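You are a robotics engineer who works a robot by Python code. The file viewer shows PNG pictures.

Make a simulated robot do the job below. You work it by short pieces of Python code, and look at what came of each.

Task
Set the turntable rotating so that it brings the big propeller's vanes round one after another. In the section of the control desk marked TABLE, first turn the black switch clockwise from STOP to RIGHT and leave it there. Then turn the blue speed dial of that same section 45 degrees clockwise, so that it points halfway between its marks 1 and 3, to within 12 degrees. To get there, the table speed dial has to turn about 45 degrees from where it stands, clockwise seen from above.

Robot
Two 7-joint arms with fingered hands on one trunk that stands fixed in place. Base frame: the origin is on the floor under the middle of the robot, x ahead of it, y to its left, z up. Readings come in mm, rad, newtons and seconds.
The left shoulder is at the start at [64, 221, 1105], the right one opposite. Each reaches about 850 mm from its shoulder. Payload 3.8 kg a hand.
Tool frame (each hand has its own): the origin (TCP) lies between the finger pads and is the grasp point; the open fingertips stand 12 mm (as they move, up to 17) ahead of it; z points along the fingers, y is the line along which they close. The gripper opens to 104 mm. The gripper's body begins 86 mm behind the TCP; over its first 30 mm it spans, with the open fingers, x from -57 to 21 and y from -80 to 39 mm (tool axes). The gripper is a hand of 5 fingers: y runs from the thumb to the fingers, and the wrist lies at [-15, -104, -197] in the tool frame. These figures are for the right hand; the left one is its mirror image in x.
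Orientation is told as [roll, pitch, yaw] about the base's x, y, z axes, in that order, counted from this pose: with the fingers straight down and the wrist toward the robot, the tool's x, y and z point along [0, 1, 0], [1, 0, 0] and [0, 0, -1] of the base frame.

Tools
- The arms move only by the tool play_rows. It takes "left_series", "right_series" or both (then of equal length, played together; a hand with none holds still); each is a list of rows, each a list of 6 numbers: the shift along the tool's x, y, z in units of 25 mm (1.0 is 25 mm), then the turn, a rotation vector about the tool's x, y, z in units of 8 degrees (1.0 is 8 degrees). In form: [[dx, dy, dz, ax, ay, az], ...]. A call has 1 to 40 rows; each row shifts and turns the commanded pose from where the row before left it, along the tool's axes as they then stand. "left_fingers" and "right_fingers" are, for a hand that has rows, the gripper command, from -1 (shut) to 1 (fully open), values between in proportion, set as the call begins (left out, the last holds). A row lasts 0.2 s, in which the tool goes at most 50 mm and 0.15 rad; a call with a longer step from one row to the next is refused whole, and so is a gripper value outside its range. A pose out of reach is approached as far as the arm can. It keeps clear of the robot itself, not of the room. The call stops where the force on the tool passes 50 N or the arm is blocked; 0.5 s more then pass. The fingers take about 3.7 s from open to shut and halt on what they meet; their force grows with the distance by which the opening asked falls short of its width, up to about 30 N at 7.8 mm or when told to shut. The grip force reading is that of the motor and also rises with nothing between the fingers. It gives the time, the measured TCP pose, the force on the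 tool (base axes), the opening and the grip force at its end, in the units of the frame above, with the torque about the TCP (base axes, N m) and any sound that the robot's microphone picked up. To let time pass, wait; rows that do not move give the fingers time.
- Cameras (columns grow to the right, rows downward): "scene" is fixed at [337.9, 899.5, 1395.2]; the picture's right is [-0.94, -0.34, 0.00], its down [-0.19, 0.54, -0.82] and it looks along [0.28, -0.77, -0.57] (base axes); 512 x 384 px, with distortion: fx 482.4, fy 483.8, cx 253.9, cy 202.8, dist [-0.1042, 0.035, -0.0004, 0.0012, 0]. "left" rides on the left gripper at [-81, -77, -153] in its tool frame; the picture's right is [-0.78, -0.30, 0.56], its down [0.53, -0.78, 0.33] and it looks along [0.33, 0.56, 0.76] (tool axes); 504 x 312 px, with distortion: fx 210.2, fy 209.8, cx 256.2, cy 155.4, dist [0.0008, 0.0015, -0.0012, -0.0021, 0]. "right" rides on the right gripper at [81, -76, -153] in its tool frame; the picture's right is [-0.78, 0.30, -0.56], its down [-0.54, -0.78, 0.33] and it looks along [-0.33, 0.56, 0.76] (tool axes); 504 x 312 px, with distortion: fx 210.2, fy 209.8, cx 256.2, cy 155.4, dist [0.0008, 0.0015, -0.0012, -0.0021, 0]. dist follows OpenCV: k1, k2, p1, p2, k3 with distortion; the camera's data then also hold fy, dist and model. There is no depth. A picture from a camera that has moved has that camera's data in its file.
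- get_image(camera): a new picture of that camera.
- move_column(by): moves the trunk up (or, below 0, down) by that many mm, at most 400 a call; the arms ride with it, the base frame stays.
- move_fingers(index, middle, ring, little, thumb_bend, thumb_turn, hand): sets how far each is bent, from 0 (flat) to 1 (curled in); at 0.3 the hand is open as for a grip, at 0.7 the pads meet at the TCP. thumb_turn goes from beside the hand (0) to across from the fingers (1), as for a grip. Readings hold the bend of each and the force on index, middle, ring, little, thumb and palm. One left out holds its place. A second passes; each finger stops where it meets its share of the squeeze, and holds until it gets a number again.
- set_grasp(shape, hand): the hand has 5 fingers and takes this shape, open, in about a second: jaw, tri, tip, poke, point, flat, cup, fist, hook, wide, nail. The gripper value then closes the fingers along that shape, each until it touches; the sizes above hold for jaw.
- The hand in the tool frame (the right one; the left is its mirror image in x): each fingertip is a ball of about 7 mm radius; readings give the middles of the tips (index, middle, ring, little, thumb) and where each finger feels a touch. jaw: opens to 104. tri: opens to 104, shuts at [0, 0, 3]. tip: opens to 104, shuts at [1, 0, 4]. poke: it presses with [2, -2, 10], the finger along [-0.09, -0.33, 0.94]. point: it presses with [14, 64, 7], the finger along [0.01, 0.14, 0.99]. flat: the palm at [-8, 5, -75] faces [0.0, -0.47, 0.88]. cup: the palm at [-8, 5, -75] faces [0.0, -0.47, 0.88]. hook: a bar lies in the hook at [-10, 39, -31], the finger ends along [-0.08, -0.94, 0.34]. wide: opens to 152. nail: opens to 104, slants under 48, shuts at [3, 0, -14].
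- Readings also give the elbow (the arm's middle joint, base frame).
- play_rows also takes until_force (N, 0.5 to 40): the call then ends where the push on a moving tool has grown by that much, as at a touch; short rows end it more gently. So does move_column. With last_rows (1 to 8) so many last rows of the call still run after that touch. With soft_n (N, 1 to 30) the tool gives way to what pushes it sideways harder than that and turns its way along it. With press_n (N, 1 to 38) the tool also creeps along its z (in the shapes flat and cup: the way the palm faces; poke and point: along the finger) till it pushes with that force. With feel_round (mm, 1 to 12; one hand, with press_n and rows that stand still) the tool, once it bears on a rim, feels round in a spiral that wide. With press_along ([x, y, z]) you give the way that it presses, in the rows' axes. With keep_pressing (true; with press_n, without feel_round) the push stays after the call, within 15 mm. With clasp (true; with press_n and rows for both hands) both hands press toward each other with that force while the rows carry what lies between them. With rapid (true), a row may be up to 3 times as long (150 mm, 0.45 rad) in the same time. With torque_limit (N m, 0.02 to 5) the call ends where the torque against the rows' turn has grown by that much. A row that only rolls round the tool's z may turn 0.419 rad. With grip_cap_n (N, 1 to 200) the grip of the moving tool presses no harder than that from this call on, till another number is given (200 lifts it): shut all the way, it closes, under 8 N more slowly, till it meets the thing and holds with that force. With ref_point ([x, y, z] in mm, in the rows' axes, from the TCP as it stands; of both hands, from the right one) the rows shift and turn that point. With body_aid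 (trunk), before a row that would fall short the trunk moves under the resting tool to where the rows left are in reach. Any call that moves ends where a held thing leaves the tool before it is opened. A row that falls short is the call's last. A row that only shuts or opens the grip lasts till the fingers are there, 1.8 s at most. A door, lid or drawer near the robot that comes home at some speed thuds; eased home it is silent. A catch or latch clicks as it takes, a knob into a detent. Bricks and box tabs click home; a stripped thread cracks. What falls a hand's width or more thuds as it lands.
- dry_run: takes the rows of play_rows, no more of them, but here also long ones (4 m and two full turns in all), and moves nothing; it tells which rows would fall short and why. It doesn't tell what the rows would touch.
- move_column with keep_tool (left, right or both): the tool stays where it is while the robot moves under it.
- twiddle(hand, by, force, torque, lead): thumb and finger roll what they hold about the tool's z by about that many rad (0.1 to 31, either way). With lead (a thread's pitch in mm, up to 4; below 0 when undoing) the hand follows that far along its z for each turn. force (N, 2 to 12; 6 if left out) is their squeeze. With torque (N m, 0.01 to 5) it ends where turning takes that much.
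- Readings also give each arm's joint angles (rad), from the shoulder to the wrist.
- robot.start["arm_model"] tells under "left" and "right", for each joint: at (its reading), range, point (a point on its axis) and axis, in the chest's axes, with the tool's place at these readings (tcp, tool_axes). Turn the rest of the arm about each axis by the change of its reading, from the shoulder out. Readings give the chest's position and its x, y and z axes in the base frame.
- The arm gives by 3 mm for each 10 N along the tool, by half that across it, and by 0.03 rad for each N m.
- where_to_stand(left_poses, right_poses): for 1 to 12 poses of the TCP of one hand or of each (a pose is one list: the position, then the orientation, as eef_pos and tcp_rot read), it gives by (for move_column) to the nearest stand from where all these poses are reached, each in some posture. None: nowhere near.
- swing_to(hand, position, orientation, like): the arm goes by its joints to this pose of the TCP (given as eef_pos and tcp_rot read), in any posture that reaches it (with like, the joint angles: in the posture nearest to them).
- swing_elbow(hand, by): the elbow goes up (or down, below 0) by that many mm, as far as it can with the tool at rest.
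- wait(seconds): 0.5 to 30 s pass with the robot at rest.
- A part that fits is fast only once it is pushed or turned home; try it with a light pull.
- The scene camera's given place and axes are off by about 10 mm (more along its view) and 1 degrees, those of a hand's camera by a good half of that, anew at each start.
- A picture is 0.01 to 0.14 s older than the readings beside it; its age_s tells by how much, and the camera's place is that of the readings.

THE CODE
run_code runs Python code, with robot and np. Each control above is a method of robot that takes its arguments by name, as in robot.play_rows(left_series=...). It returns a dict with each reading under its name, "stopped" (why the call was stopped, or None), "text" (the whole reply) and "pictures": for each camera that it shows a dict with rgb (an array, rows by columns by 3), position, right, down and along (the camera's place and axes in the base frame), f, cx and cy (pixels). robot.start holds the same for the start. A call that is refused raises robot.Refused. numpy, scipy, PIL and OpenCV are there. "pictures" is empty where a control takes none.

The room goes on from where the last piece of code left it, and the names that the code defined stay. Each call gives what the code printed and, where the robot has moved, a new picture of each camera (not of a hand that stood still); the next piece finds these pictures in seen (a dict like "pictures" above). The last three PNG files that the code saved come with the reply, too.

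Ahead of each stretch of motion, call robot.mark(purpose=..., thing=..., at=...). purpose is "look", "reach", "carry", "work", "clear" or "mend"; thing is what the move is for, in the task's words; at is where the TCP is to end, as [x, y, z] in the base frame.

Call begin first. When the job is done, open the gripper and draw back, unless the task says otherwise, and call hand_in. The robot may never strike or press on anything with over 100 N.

Request:
begin()

```text
The code runs in /workdir/runs/start0.
time: 0.0
left_eef_pos: [408.9, 432.7, 1093.5]
left_tcp_rot: [0.0, 0.001, -0.001]
left_force: [0.6, 0.1, 0.4]
left_ft_torque: [-0.02, 0.03, 0.01]
left_gripper_width: 103.5
left_gripper_force: 0.0
left_shape: jaw
left_bend: [0.3, 0.3, 0.3, 0.3, 0.3, 0.97]
left_finger forces: [0.1, 0.0, 0.0, 0.0, 0.1, 0.0]
left_fingertips: [[-5.7, 58.4, 2.6], [11.0, 58.9, 4.2], [27.8, 60.1, -0.2], [42.5, 56.6, -18.1], [-0.1, -59.2, 1.9]]
left_joint angles: [0.297, 1.293, 0.695, 2.025, 1.414, -1.796, 0.274]
left_elbow: [93.7, 505.0, 1045.4]
right_eef_pos: [425.4, 64.6, 1058.1]
right_tcp_rot: [-0.001, 0.001, 0.002]
right_force: [0.5, 0.0, 0.7]
right_ft_torque: [0.0, 0.01, 0.01]
right_gripper_width: 103.5
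right_gripper_force: 0.0
right_shape: jaw
right_bend: [0.3, 0.3, 0.3, 0.3, 0.3, 0.97]
right_finger forces: [0.1, 0.0, 0.1, 0.0, 0.0, 0.0]
right_fingertips: [[6.8, 57.8, 3.1], [-11.1, 58.9, 3.9], [-28.1, 58.7, -0.7], [-42.3, 56.9, -19.0], [0.3, -59.1, 1.9]]
right_joint angles: [1.958, 0.26, -1.283, 1.934, -1.932, 1.862, -1.585]
right_elbow: [346.2, -270.3, 1171.1]
trunk travel left (down, up): [-187.0, 270.0]
chest position: [25.6, -0.3, 1111.5]
chest axes: [[0.9818, 0.0004, -0.1897], [-0.0004, 1.0, -0.0001], [0.1897, 0.0002, 0.9818]]
at 0 s; pictures: scene, right, left
```

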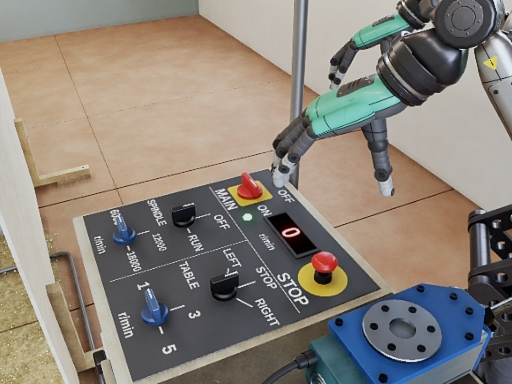

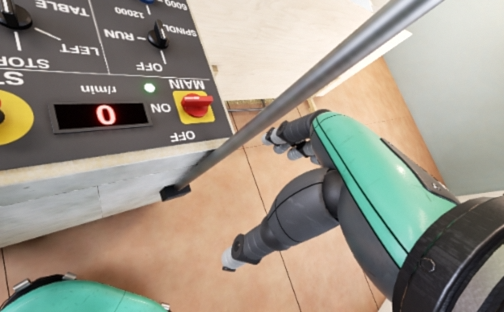

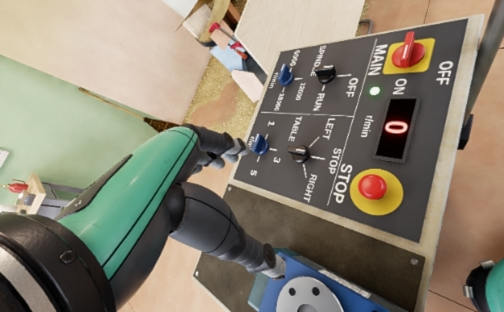

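```python
from PIL import Image
import cv2
P=robot.start['pictures']
for k,v in P.items():
    print(k,{a:b for a,b in v.items() if a!='rgb'})
    im=Image.fromarray(v['rgb']); im.resize((im.width*3,im.height*3),Image.LANCZOS).save(f'{k}0.png')
print(robot.start['arm_model'])
print(robot.start.keys())
```

```text
scene {'position': array([ 337.9,  899.5, 1395.2]), 'right': array([-0.9402, -0.3406,  0.    ]), 'down': array([-0.1945,  0.5367, -0.8211]), 'along': array([ 0.2797, -0.772 , -0.5708]), 'f': 482.4, 'cx': 253.9, 'cy': 202.8, 'fy': 483.8, 'dist': array([-0.1042,  0.035 , -0.0004,  0.0012,  0.    ]), 'model': 'radial', 'age_s': 0.044}
right {'position': array([ 349.7,  143.7, 1211.1]), 'right': array([ 0.2966, -0.7759,  0.5567]), 'down': array([-0.7764, -0.5354, -0.3325]), 'along': array([ 0.5561, -0.3337, -0.7612]), 'f': 210.2, 'cx': 256.2, 'cy': 155.4, 'fy': 209.8, 'dist': array([ 0.0008,  0.0015, -0.0012, -0.0021,  0.    ]), 'model': 'radial', 'age_s': 0.044}
left {'position': array([ 332.8,  350.6, 1246.2]), 'right': array([-0.2968, -0.7759, -0.5566]), 'down': array([-0.7777,  0.5346, -0.3306]), 'along': array([ 0.5541,  0.3348, -0.7622]), 'f': 210.2, 'cx': 256.2, 'cy': 155.4, 'fy': 209.8, 'dist': array([ 0.0008,  0.0015, -0.0012, -0.0021,  0.    ]), 'model': 'radial', 'age_s': 0.034}
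{'left': {'at': [0.29758, 1.29294, 0.69412, 2.02511, 1.41354, -1.79594, 0.27437], 'range': [[-1.15192, 2.96706], [-0.40143, 2.56563], [-2.56563, 2.56563], [0.03491, 2.51327], [-2.86234, 2.86234], [-2.00713, 2.00713], [-3.00197, 3.00197]], 'point': [[39.7, 151.9, 0.2], [39.7, 221.0, 0.2], [46.7, 305.2, -22.7], [79.6, 507.0, -52.2], [137.5, 507.1, 40.2], [240.7, 448.1, 228.9], [281.5, 448.1, 192.0]], 'axis': [[0.0, -1.0, -0.0001], [0.956, 0.0, 0.2934], [-0.0805, -0.9617, 0.2621], [0.8284, -0.2108, -0.5189], [-0.4628, 0.2644, -0.8461], [-0.1819, -0.9625, -0.2013], [-0.7424, 0.0002, 0.67]], 'slides': [False, False, False, False, False, False, False], 'tcp': [380.6, 433.1, 55.0], 'tool_axes': [[0.0004, 1.0, 0.0001], [0.9818, -0.0004, 0.1897], [0.1897, 0.0, -0.9818]]}, 'right': {'at': [1.95826, 0.26075, -1.28369, 1.93417, -1.9326, 1.86209, -1.58546], 'range': [[-1.15192, 2.96706], [-0.40143, 2.56563], [-2.56563, 2.56563], [0.03491, 2.51327], [-2.86234, 2.86234], [-2.00713, 2.00713], [-3.00197, 3.00197]], 'point': [[39.7, -152.2, 0.2], [39.7, -221.2, 0.2], [118.1, -243.8, 32.2], [304.5, -269.1, 117.4], [309.1, -166.0, 152.5], [263.6, 47.6, 197.7], [304.4, 47.6, 160.8]], 'axis': [[0.0, -1.0, -0.0001], [0.378, 0.0001, -0.9258], [0.8945, -0.2579, 0.3652], [-0.4301, -0.2738, 0.8603], [-0.2041, 0.9577, 0.2028], [-0.6702, 0.0143, -0.7421], [0.7422, 0.0001, -0.6702]], 'slides': [False, False, False, False, False, False, False], 'tcp': [403.5, 62.6, 23.8], 'tool_axes': [[-0.0003, 1.0, -0.0001], [0.9819, 0.0003, 0.1894], [0.1894, -0.0001, -0.9819]]}}
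dict_keys(['stopped', 'text', 'time', 'left_eef_pos', 'left_tcp_rot', 'left_force', 'left_ft_torque', 'left_gripper_width', 'left_gripper_force', 'left_shape', 'left_bend', 'left_finger forces', 'left_fingertips', 'left_joint angles', 'left_elbow', 'right_eef_pos', 'right_tcp_rot', 'right_force', 'right_ft_torque', 'right_gripper_width', 'right_gripper_force', 'right_shape', 'right_bend', 'right_finger forces', 'right_fingertips', 'right_joint angles', 'right_elbow', 'trunk travel left (down, up)', 'chest position', 'chest axes', 'pictures', 'arm_model'])
at 0 s; pictures: scene0.png, right0.png, left0.png
```

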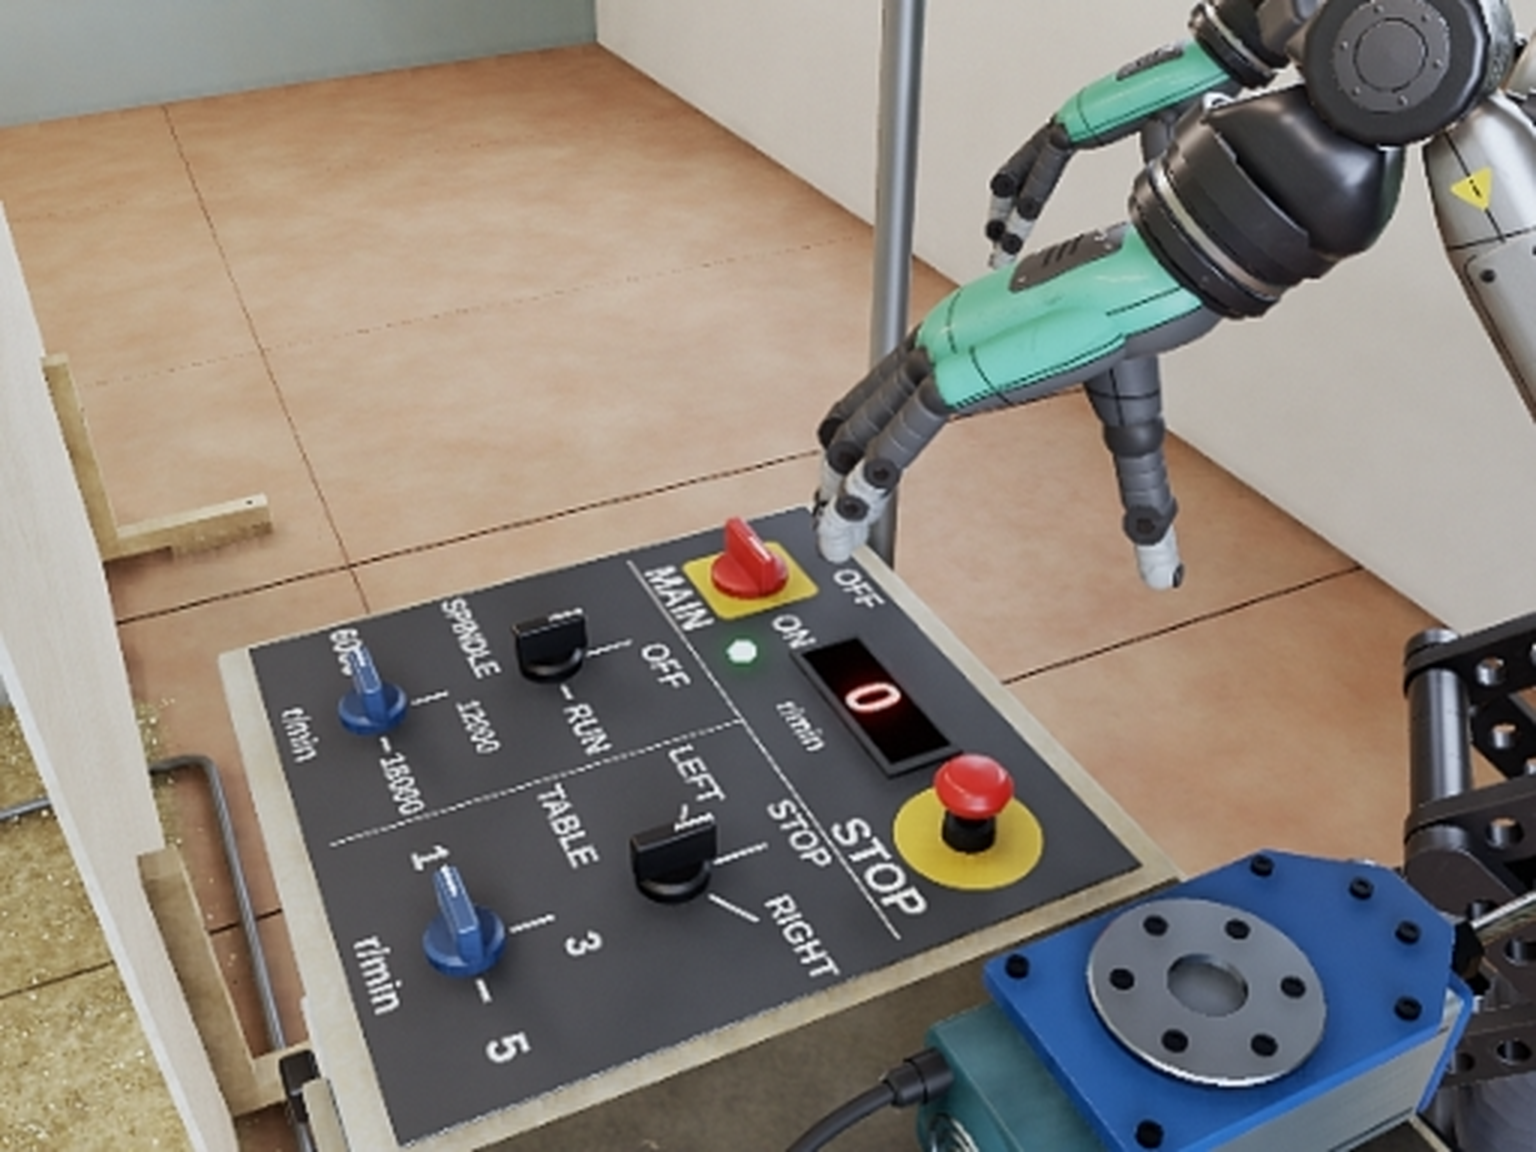

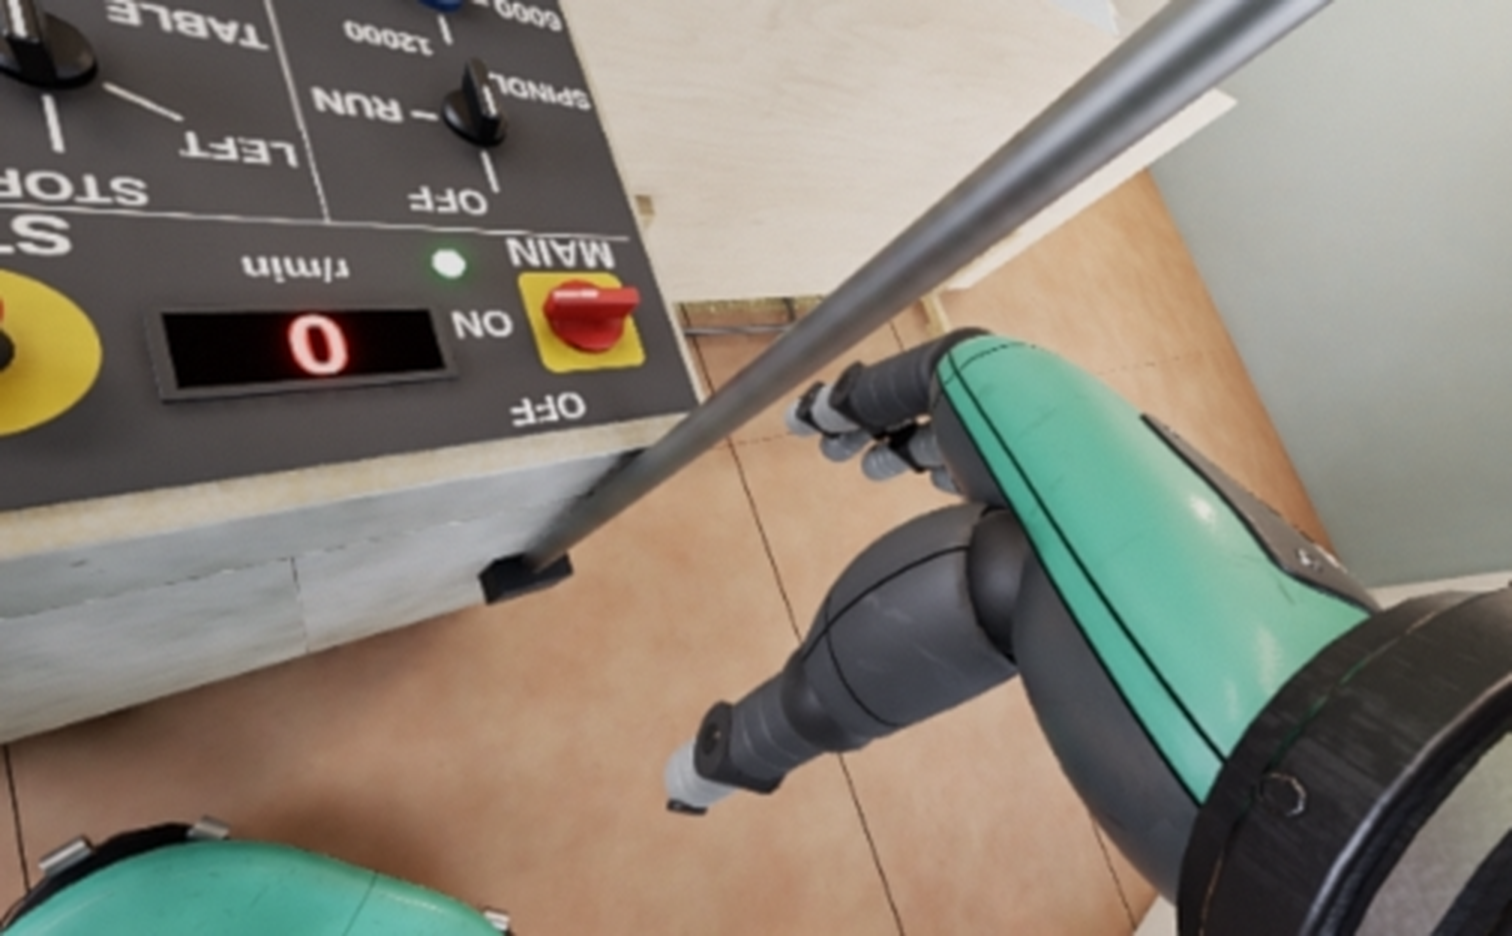

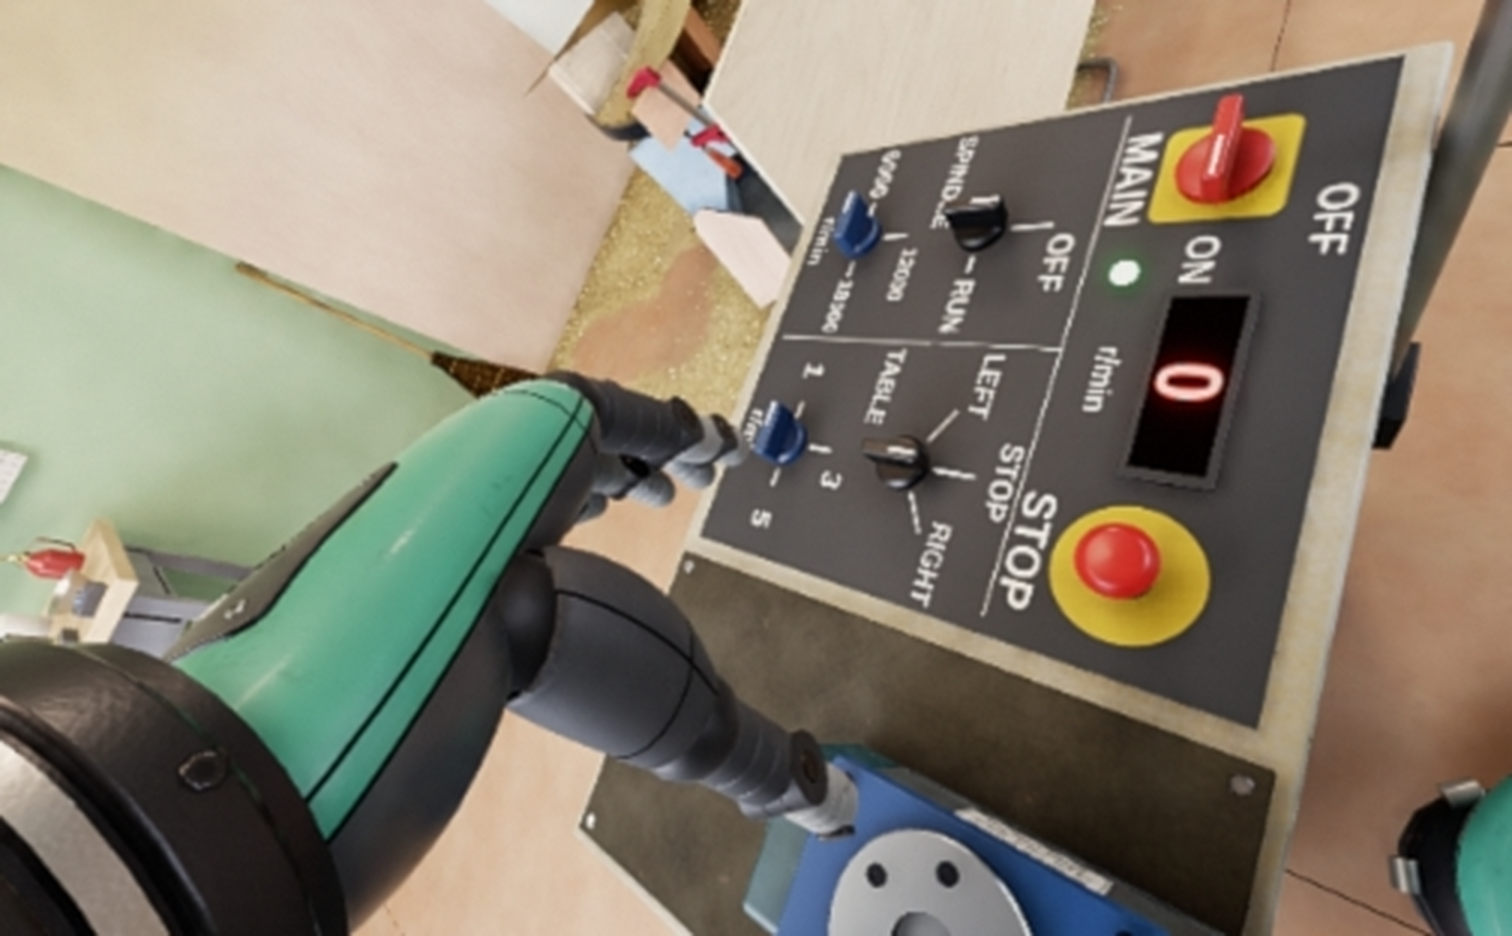

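```python
from scipy.spatial.transform import Rotation as Rot
from scipy.optimize import least_squares
np.set_printoptions(precision=3,suppress=True,linewidth=160)
def KD(c): return np.array([[c['f'],0,c['cx']],[0,c.get('fy',c['f']),c['cy']],[0,0,1.]]),np.array(c['dist'],float)
def CR(c): return np.array([c['right'],c['down'],c['along']]).T
def ray(c,uv):
    K,D=KD(c); p=cv2.undistortPoints(np.array([[uv]],float),K,D)[0,0]
    d=CR(c)@np.array([p[0],p[1],1]); return np.array(c['position']),d/np.linalg.norm(d)
def proj(c,X):
    K,D=KD(c); X=np.atleast_2d(np.array(X,float)); Y=(X-c['position'])@CR(c)
    return cv2.projectPoints(Y,np.zeros(3),np.zeros(3),K,D)[0][:,0]
def tri(rs):
    A=np.zeros((3,3));b=np.zeros(3)
    for o,d in rs:
        M=np.eye(3)-np.outer(d,d);A+=M;b+=M@o
    X=np.linalg.solve(A,b); return X,[np.linalg.norm(np.cross(X-o,d)) for o,d in rs]
s3=lambda p:((p[0]+.5)/3-.5,(p[1]+.5)/3-.5)
F={'c1':dict(scene=(1141,866),left=(1256,729)),
'c2':dict(scene=(807,507),left=(1404,56)),
'c3':dict(scene=(248,648),left=(842,154)),
'c4':dict(scene=(401,1146),left=(700,537)),
'lamp':dict(scene=(742,651),left=(1124,272),right=(449,262)),
'junc':dict(scene=(741,720),left=(1061,350),right=(328,220)),
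'e1':dict(scene=(630,562),left=(1130,118),right=(628,240)),
'e2':dict(scene=(899,938),left=(982,615)),
'e3':dict(scene=(331,844),left=(783,337)),
'stop_o':dict(scene=(766,847),left=(974,477),right=(57,151)),
'right_o':dict(scene=(757,920),left=(918,532)),
'right_i':dict(scene=(711,896),left=(910,492)),
'left_o':dict(scene=(683,806),left=(958,410),right=(182,119)),
'3_o':dict(scene=(553,918),left=(830,450)),
'5_o':dict(scene=(487,1002),left=(773,485)),
'off_o':dict(scene=(631,643),left=(1053,226),right=(496,191)),
}
for k,v in F.items():
    X,e=tri([ray(P[c],s3(p)) for c,p in v.items()]); print(k,X,np.round(e,1))
def crop(c,x0,y0,x1,y1,s,name):
    im=Image.fromarray(c['rgb']).crop((x0,y0,x1,y1)); im.resize((im.width*s,im.height*s),Image.BICUBIC).save(name)
crop(P['scene'],120,250,280,360,9,'a.png')
crop(P['left'],230,110,350,200,11,'b.png')
crop(P['right'],0,0,180,80,8,'c.png')
```

```text
c1 [334.067 338.409 869.703] [1.6 1.6]
c2 [595.932  81.234 877.626] [8.3 8.3]
c3 [878.203 336.737 859.762] [9.9 9.9]
c4 [605.215 606.165 855.086] [5.8 5.8]
lamp [590.483 235.19  862.661] [ 6.4 11.9  6.4]
junc [570.111 291.914 858.49 ] [ 5.5 11.8  7.1]
e1 [697.909 163.594 858.963] [ 7.4 13.2  6.3]
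e2 [436.6   424.04  865.734] [3.5 3.5]
e3 [731.52  464.504 860.287] [8.1 8.1]
stop_o [523.326 381.323 855.811] [4.  9.6 6.6]
right_o [504.56  435.876 863.955] [4.9 4.9]
right_i [532.341 428.325 863.56 ] [4.5 4.5]
left_o [575.17  367.482 855.602] [ 5.  10.6  6.4]
3_o [600.424 468.149 861.083] [5.4 5.4]
5_o [606.469 524.702 857.655] [6.3 6.3]
off_o [660.543 244.962 857.718] [ 6.7 12.7  6.6]
at 0 s; pictures: a.png, b.png, c.png
```

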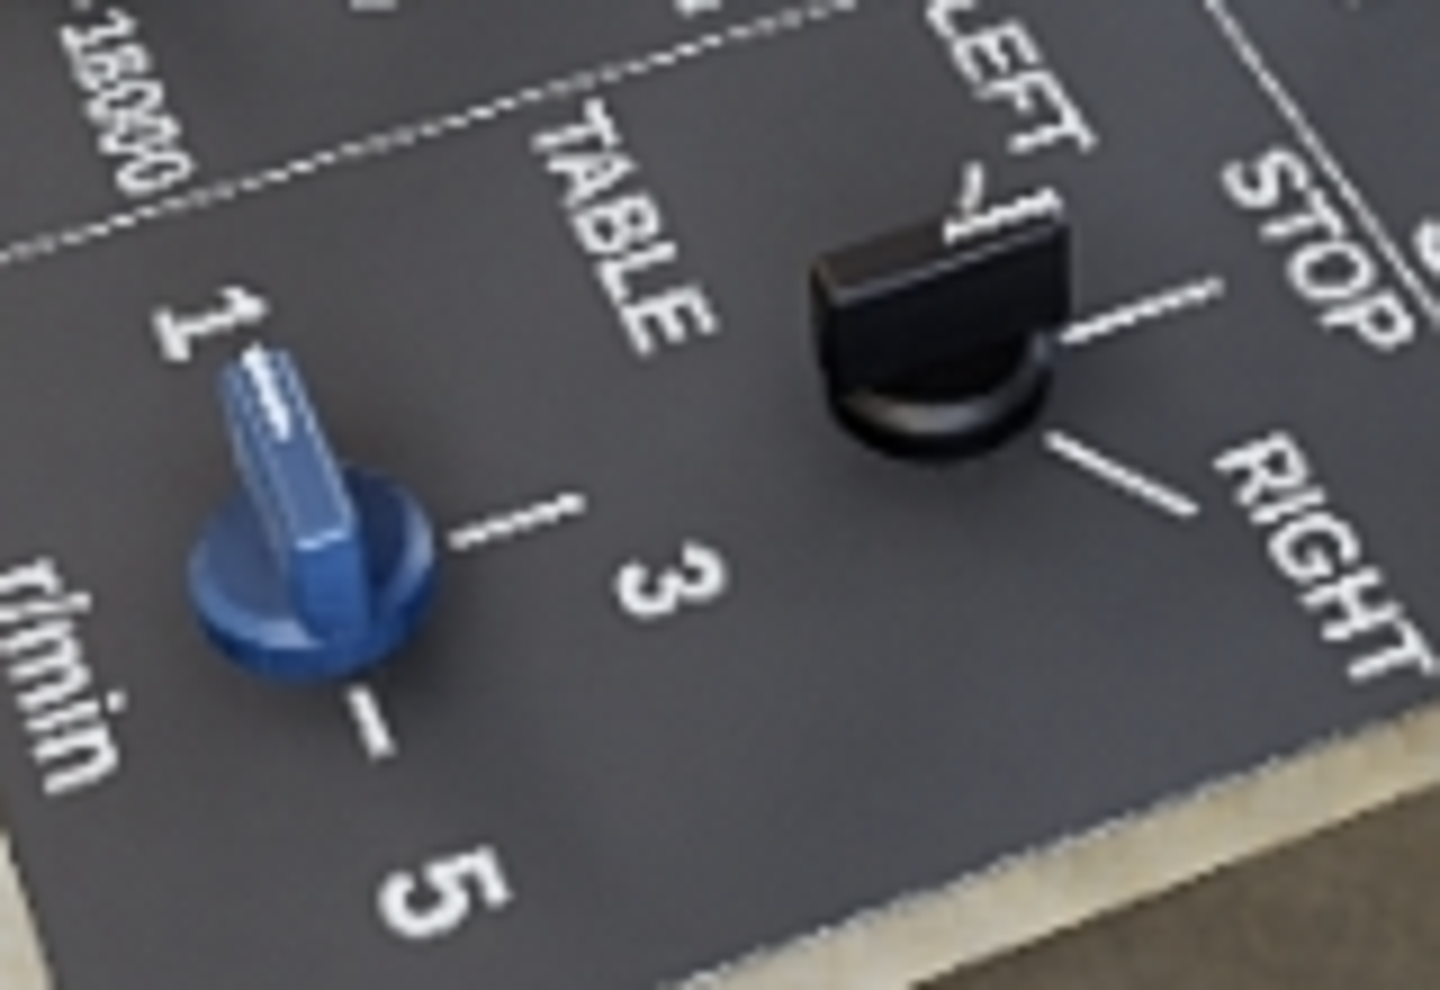

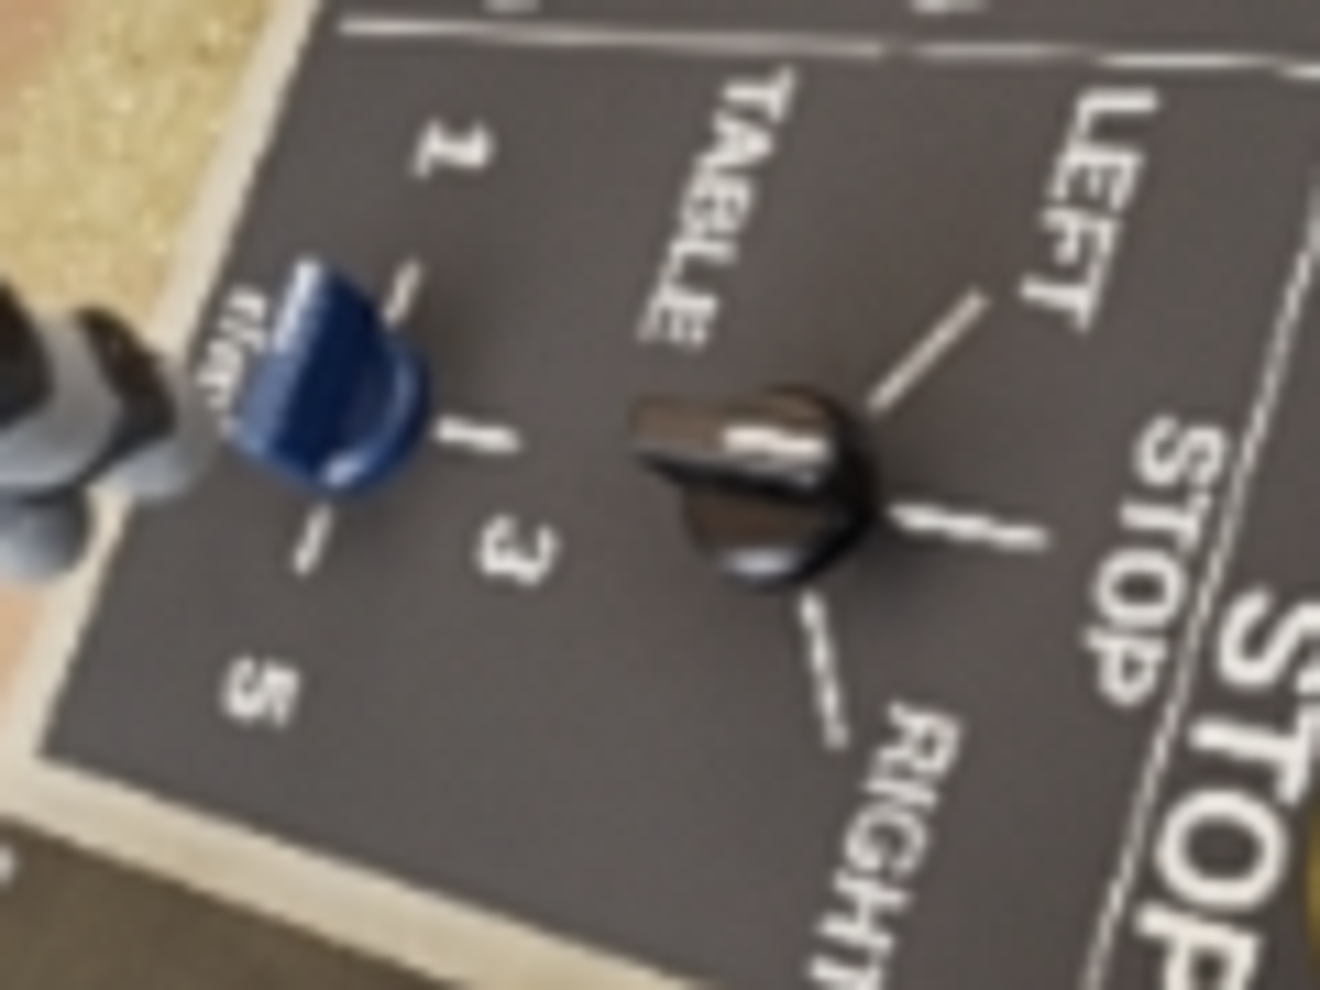

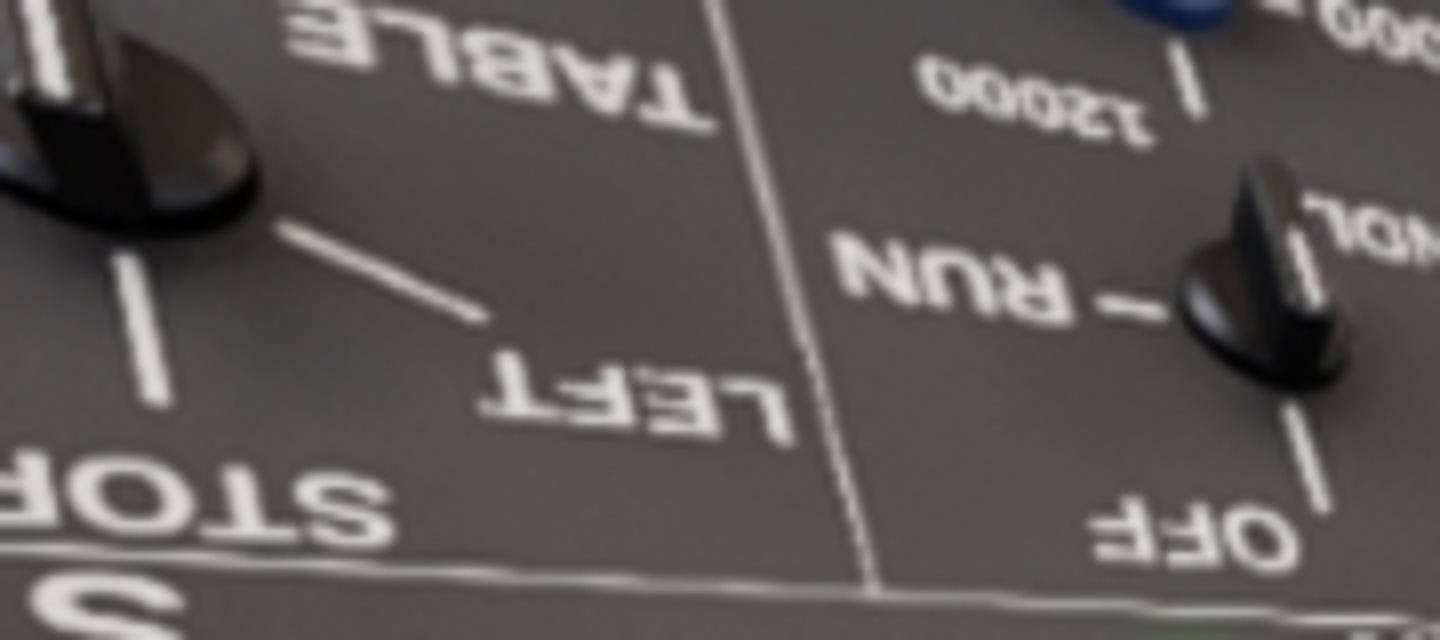

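```python
def adj(c,p):
    d=dict(c); R=Rot.from_rotvec(p[3:6]).as_matrix()@CR(c)
    d['position']=c['position']+p[:3]; d['right'],d['down'],d['along']=R.T; return d
R0=np.array([[0,1,0],[1,0,0],[0,0,-1.]]).T
def toolR(rpy): return Rot.from_euler('xyz',rpy).as_matrix()@R0
S=robot.start
def tipsW(S,h): return np.array(S[h+'_eef_pos'])+np.array(S[h+'_fingertips'])@toolR(S[h+'_tcp_rot']).T
def ba(F,cams,extra=[]):
    names=list(F); cn=list(cams)
    X0=[tri([ray(cams[c],s3(p)) for c,p in F[k].items()])[0][:2] for k in names]
    def res(x):
        r=[];C={}
        for i,c in enumerate(cn):
            p=x[6*i:6*i+6]; C[c]=adj(cams[c],p); s=1 if c=='scene' else .55
            r+=list(p[:3]/(8*s))+list(p[3:]/(np.radians(.7)*s))
        z=x[6*len(cn)]; XY=x[6*len(cn)+1:].reshape(-1,2)
        for k,xy in zip(names,XY):
            for c,p in F[k].items(): r+=list((proj(C[c],[*xy,z])[0]-s3(p))/.5)
        for c,X,p,s in extra: r+=list((proj(C[c],X)[0]-s3(p))/s)
        return np.array(r)
    o=least_squares(res,np.r_[np.zeros(6*len(cn)),860,np.ravel(X0)],loss='soft_l1',x_scale='jac')
    x=o.x; cov=np.linalg.inv(o.jac.T@o.jac)
    print('cost',o.cost,'z',x[6*len(cn)],'+-',np.sqrt(cov[6*len(cn),6*len(cn)]))
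    for i,c in enumerate(cn): print(c,x[6*i:6*i+3],np.degrees(x[6*i+3:6*i+6]))
    return {c:adj(cams[c],x[6*i:6*i+6]) for i,c in enumerate(cn)},x[6*len(cn)],dict(zip(names,x[6*len(cn)+1:].reshape(-1,2)))
C,zp,pts=ba(F,P); print(pts)
def ortho(c,z,x0=300,x1=900,y0=50,y1=650,s=1.0):
    xs=np.arange(x1,x0,-1/s); ys=np.arange(y1,y0,-1/s)
    XX,YY=np.meshgrid(xs,ys,indexing='ij'); X=np.c_[XX.ravel(),YY.ravel(),np.full(XX.size,z)]
    uv=proj(c,X).reshape(*XX.shape,2).astype(np.float32)
    return cv2.remap(c['rgb'],uv[...,0],uv[...,1],cv2.INTER_CUBIC)
Image.fromarray(np.hstack([ortho(C[c],zp) for c in C])).save('a.png')
def overlay(c,Xs,s=3,col=(255,0,0),r=3):
    im=cv2.resize(c['rgb'],None,fx=s,fy=s,interpolation=cv2.INTER_CUBIC)
    for X,p in zip(Xs,proj(c,Xs)):
        q=tuple(np.round((p+.5)*s-.5).astype(int).tolist()); d=(X-c['position'])@c['along']
        cv2.circle(im,q,2,col,-1); cv2.circle(im,q,int(7*c['f']/abs(d)*s),col,1)
    return im
Image.fromarray(overlay(C['scene'],np.vstack([tipsW(S,'left'),tipsW(S,'right')]),6)[200:1300,1500:2600]).save('b.png')
Image.fromarray(np.hstack([overlay(C['left'],tipsW(S,'left'),4)[400:1200,650:1300],overlay(C['right'],tipsW(S,'right'),4)[400:1200,750:1400]])).save('c.png')
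```

```text
cost 13.533832152992355 z 845.8243858394745 +- 7.051390443808234
scene [ 1.012  2.167 -3.508] [ 0.843 -0.04   0.205]
right [-2.254  1.173 -1.192] [ 0.488  0.367 -0.009]
left [ 1.846 -1.928  2.423] [-0.053 -0.609  0.024]
{'c1': array([338.727, 335.341]), 'c2': array([617.84 ,  57.143]), 'c3': array([898.079, 336.017]), 'c4': array([614.942, 613.913]), 'lamp': array([600.099, 237.078]), 'junc': array([577.602, 295.753]), 'e1': array([708.531, 164.136]), 'e2': array([445.091, 425.752]), 'e3': array([747.599, 467.123]), 'stop_o': array([528.58 , 387.301]), 'right_o': array([515.135, 438.168]), 'right_i': array([543.458, 430.483]), 'left_o': array([581.473, 373.246]), '3_o': array([612.508, 471.729]), '5_o': array([617.606, 530.487]), 'off_o': array([669.711, 247.735])}
at 0 s; pictures: a.png, b.png, c.png
```

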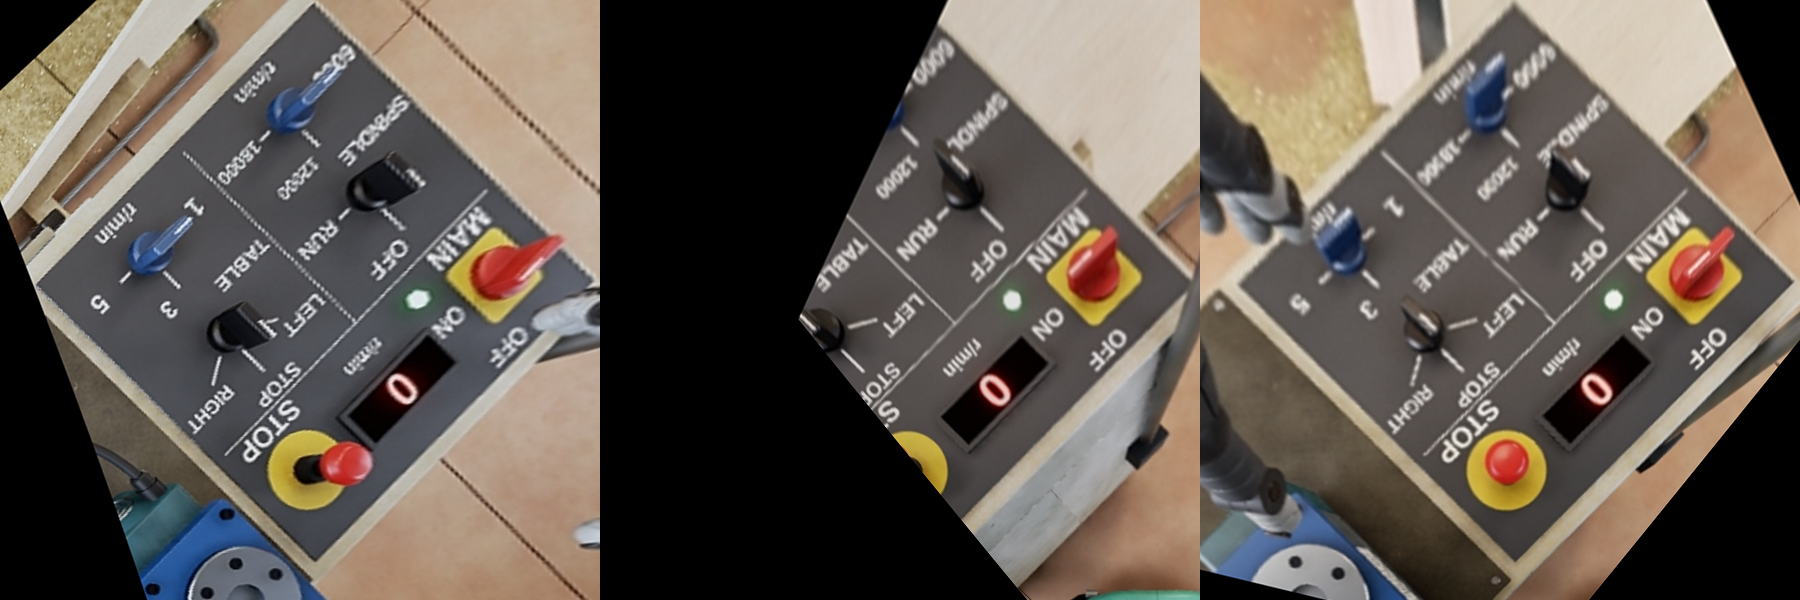

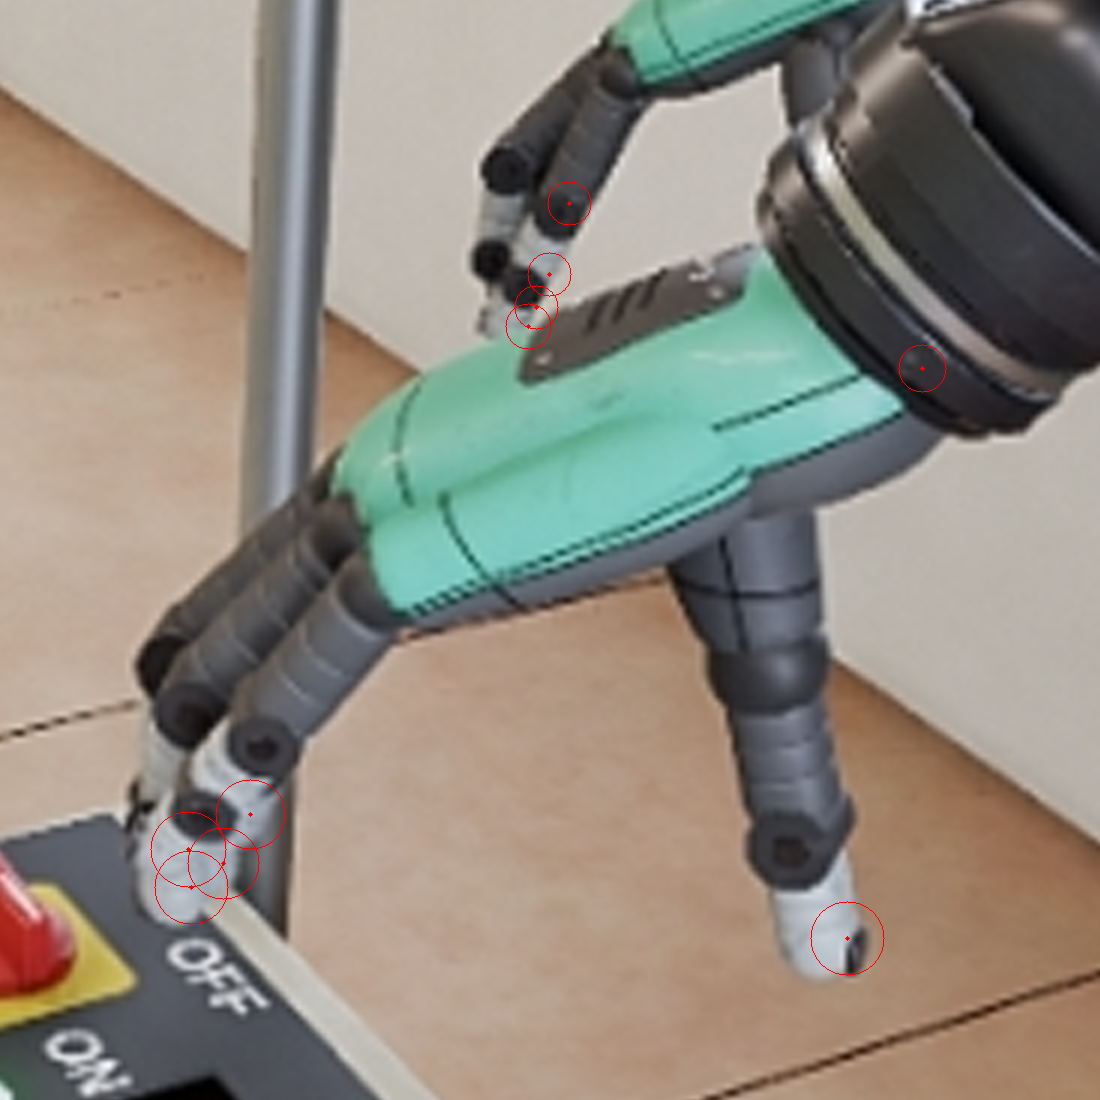

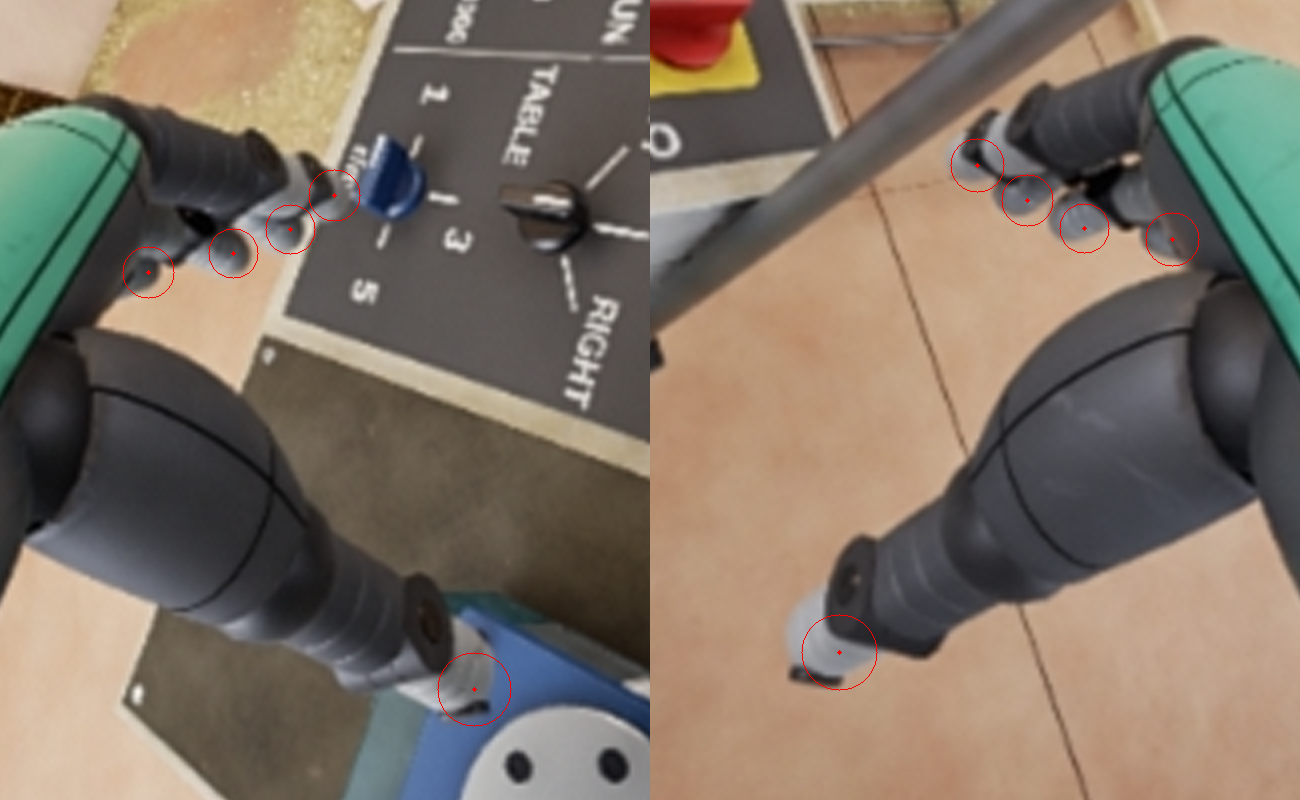

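```python
TL=tipsW(S,'left');TR=tipsW(S,'right')
extra=[('scene',TL[4],(1163,571),1.5),('scene',TL[2],(837,543),1.5),('scene',TR[0],(1006,261),2),
('left',TL[4],(832,810),2.5),('left',TL[2],(657,487),2),('left',TL[1],(698,470),2),('left',TL[0],(731,445),2),
('right',TR[0],(804,420),2),('right',TR[1],(841,444),2),('right',TR[2],(882,463),2),('right',TR[4],(694,782),2.5)]
C,zp,pts=ba(F,P,extra); print(pts)
sa=lambda p:(120+(p[0]+.5)/9-.5,250+(p[1]+.5)/9-.5)
sb=lambda p:(230+(p[0]+.5)/11-.5,110+(p[1]+.5)/11-.5)
sc=lambda p:((p[0]+.5)/8-.5,(p[1]+.5)/8-.5)
def onz(c,uv,z):
    o,d=ray(c,uv); return o+d*(z-o[2])/d[2]
for n,a,b in [('sw tail',(822,278),(637,425)),('sw tip',(1060,203),(828,445)),('sw mid',(945,230),(727,435)),('dial tip',(250,355),(312,262)),('dial tail',(325,540),(250,435)),('dial mid',(283,435),(283,345))]:
    print(n,tri([ray(C['scene'],sa(a)),ray(C['left'],sb(b))]))
for n,a in [('stop i',(1062,337)),('stop o',(1220,287)),('right i',(1048,438)),('right o',(1193,513)),('3i',(452,540)),('3o',(583,500)),('5i',(358,690)),('5o',(383,755))]:
    print(n,onz(C['scene'],sa(a),zp))
print('estop',tri([ray(C['scene'],s3((974,780))),ray(C['left'],s3((1117,559)))]))
print('flange',tri([ray(C['scene'],s3((1206,985))),ray(C['left'],s3((922,938)))]))
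print('dial w',onz(C['scene'],sa((296,548)),zp+35),onz(C['scene'],sa((355,533)),zp+35))
for yaws in [(-45,-75,-105,-110),(135,105,75,70),(-45,),(-105,),(135,),(75,)]:
    print(yaws,robot.where_to_stand(left_poses=[[560,424,875,0,0,np.radians(y)] for y in yaws])['text'])
print(robot.where_to_stand(left_poses=[[645,500,875,0,0,np.radians(y)] for y in (45,20,0,-5)])['text'])
```

```text
cost 14.737367253465182 z 845.2005770923641 +- 2.6768982483252524
scene [-1.433  0.317 -3.468] [ 0.86  -0.029  0.168]
right [-2.637 -0.722 -0.078] [0.379 0.696 0.043]
left [-0.32  -4.118  2.572] [-0.054 -0.511 -0.001]
{'c1': array([335.85 , 333.127]), 'c2': array([615.005,  54.633]), 'c3': array([895.42 , 333.624]), 'c4': array([612.452, 611.78 ]), 'lamp': array([597.411, 234.67 ]), 'junc': array([574.933, 293.386]), 'e1': array([705.713, 161.762]), 'e2': array([442.363, 423.574]), 'e3': array([745.064, 464.826]), 'stop_o': array([525.93 , 385.017]), 'right_o': array([512.462, 435.961]), 'right_i': array([540.797, 428.257]), 'left_o': array([578.793, 370.893]), '3_o': array([609.914, 469.49 ]), '5_o': array([615.055, 528.288]), 'off_o': array([666.942, 245.359])}
sw tail (array([577.125, 436.099, 877.535]), [np.float64(0.8399261988728068), np.float64(0.8399261988726374)])
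sw tip (array([547.833, 405.775, 878.514]), [np.float64(0.8866880062851347), np.float64(0.8866880062853895)])
sw mid (array([561.596, 420.897, 880.398]), [np.float64(0.27139011956719794), np.float64(0.2713901195670011)])
dial tip (array([658.847, 485.025, 878.196]), [np.float64(0.025727744448709046), np.float64(0.02572774444871791)])
dial tail (array([629.292, 514.354, 876.533]), [np.float64(0.8053245397962079), np.float64(0.8053245397962128)])
dial mid (array([644.663, 498.784, 878.067]), [np.float64(0.21864898604246716), np.float64(0.21864898604229702)])
stop i [547.861 405.331 845.201]
stop o [526.105 384.47  845.201]
right i [541.327 428.311 845.201]
right o [512.259 435.828 845.201]
3i [626.147 483.944 845.201]
3o [609.568 468.306 845.201]
5i [625.379 517.765 845.201]
5o [615.229 528.04  845.201]
estop (array([426.631, 340.927, 884.322]), [np.float64(0.7177988402239399), np.float64(0.7177988402239108)])
flange (array([305.057, 492.134, 942.928]), [np.float64(3.087180930491074), np.float64(3.0871809304910944)])
dial w [629.763 520.623 880.201] [622.587 514.629 880.201]
(-45, -75, -105, -110) by: -100.0
(135, 105, 75, 70) by: -100.0
(-45,) by: -100.0
(-105,) by: -100.0
(135,) by: -100.0
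(75,) by: 0.0
by: -100.0
at 0 s; pictures: scene
```

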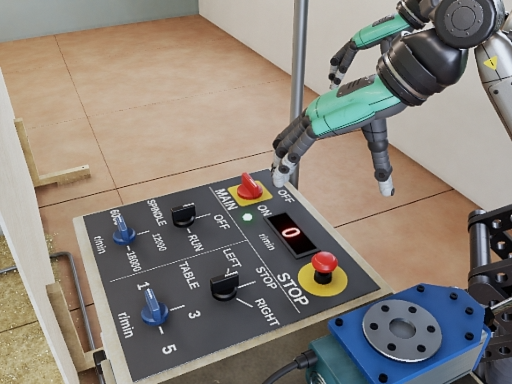

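```python
def vline(obs):
    A=[];b=[]
    for c,p in obs:
        o,d=ray(C[c],s3(p)); n=np.array([-d[1],d[0]]);n/=np.linalg.norm(n);A.append(n);b.append(n@o[:2])
    x=np.linalg.lstsq(np.array(A),np.array(b),rcond=None)[0]; return x,np.array(A)@x-b
print('pole',vline([('scene',(903,20)),('scene',(889,320)),('right',(1240,10)),('right',(700,435)),('left',(1490,60))]))
print('gearbox corner',tri([ray(C['scene'],s3((985,962))),ray(C['left'],s3((838,752)))]))
def pose(S,h='left'): return np.array(S[h+'_eef_pos'],float),toolR(S[h+'_tcp_rot'])
def rows_from(p,R,path):
    rows=[]
    for q,Q in path:
        rows.append(list(R.T@(q-p)/25)+list(np.degrees(Rot.from_matrix(R.T@Q).as_rotvec())/8)); p,R=q,Q
    return [[float(v) for v in r] for r in rows]
Y=lambda d:toolR([0,0,np.radians(d)])
p0,Q0=pose(S)
SW=np.array([563,421,868.]);DI=np.array([644,499.5,868.]);up=np.array([0,0,1.])
for a in (-45,135):
    path=[((p0+SW+60*up)/2+30*up,Y(a/2)),(SW+60*up,Y(a)),(SW,Y(a)),(SW,Y(a-30)),(SW,Y(a-65)),(SW+50*up,Y(a-65)),(DI+50*up,Y(45)),(DI,Y(45)),(DI,Y(-3))]
    print(a,robot.dry_run(left_series=rows_from(p0,Q0,path))['text'])
M=S['arm_model']['left']
def fk(q,S):
    T=np.eye(4);pts=[]
    for i in range(7):
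        pt=np.array(M['point'][i]);pts.append(T[:3,:3]@pt+T[:3,3])
        R=Rot.from_rotvec(np.array(M['axis'][i])*(q[i]-M['at'][i])).as_matrix();A=np.eye(4);A[:3,:3]=R;A[:3,3]=pt-R@pt;T=T@A
    Cx=np.array(S['chest axes']).T;cp=np.array(S['chest position'])
    return cp+Cx@(T[:3,:3]@M['tcp']+T[:3,3]),Cx@T[:3,:3]@np.array(M['tool_axes']).T,cp+np.array(pts)@Cx.T
print(fk(S['left_joint angles'],S))
```

```text
pole (array([559.561,  60.938]), array([ 1.088,  0.761,  1.045,  0.481, -3.013]))
gearbox corner (array([388.787, 503.995, 937.398]), [np.float64(0.6735432535990434), np.float64(0.6735432535988541)])
-45 every row is in reach
left fingertips at the last pose, as now bent (base frame): [[702.0, 491.0, 866.0], [704.0, 508.0, 865.0], [706.0, 525.0, 869.0], [704.0, 540.0, 888.0], [586.0, 503.0, 866.0]]
135 every row is in reach
left fingertips at the last pose, as now bent (base frame): [[702.0, 491.0, 866.0], [704.0, 508.0, 865.0], [706.0, 525.0, 869.0], [704.0, 540.0, 888.0], [586.0, 503.0, 866.0]]
(array([ 409.446,  433.001, 1093.335]), array([[ 0.,  1.,  0.],
       [ 1., -0., -0.],
       [-0.,  0., -1.]]), array([[  64.555,  151.616, 1104.15 ],
       [  64.527,  220.716, 1104.143],
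       [  67.007,  304.916, 1080.327],
       [  93.591,  506.731, 1045.117],
       [ 167.946,  506.9  , 1124.869],
       [ 305.067,  448.03 , 1290.6  ],
       [ 338.127,  448.025, 1246.634]]))
at 0 s; pictures: scene
```

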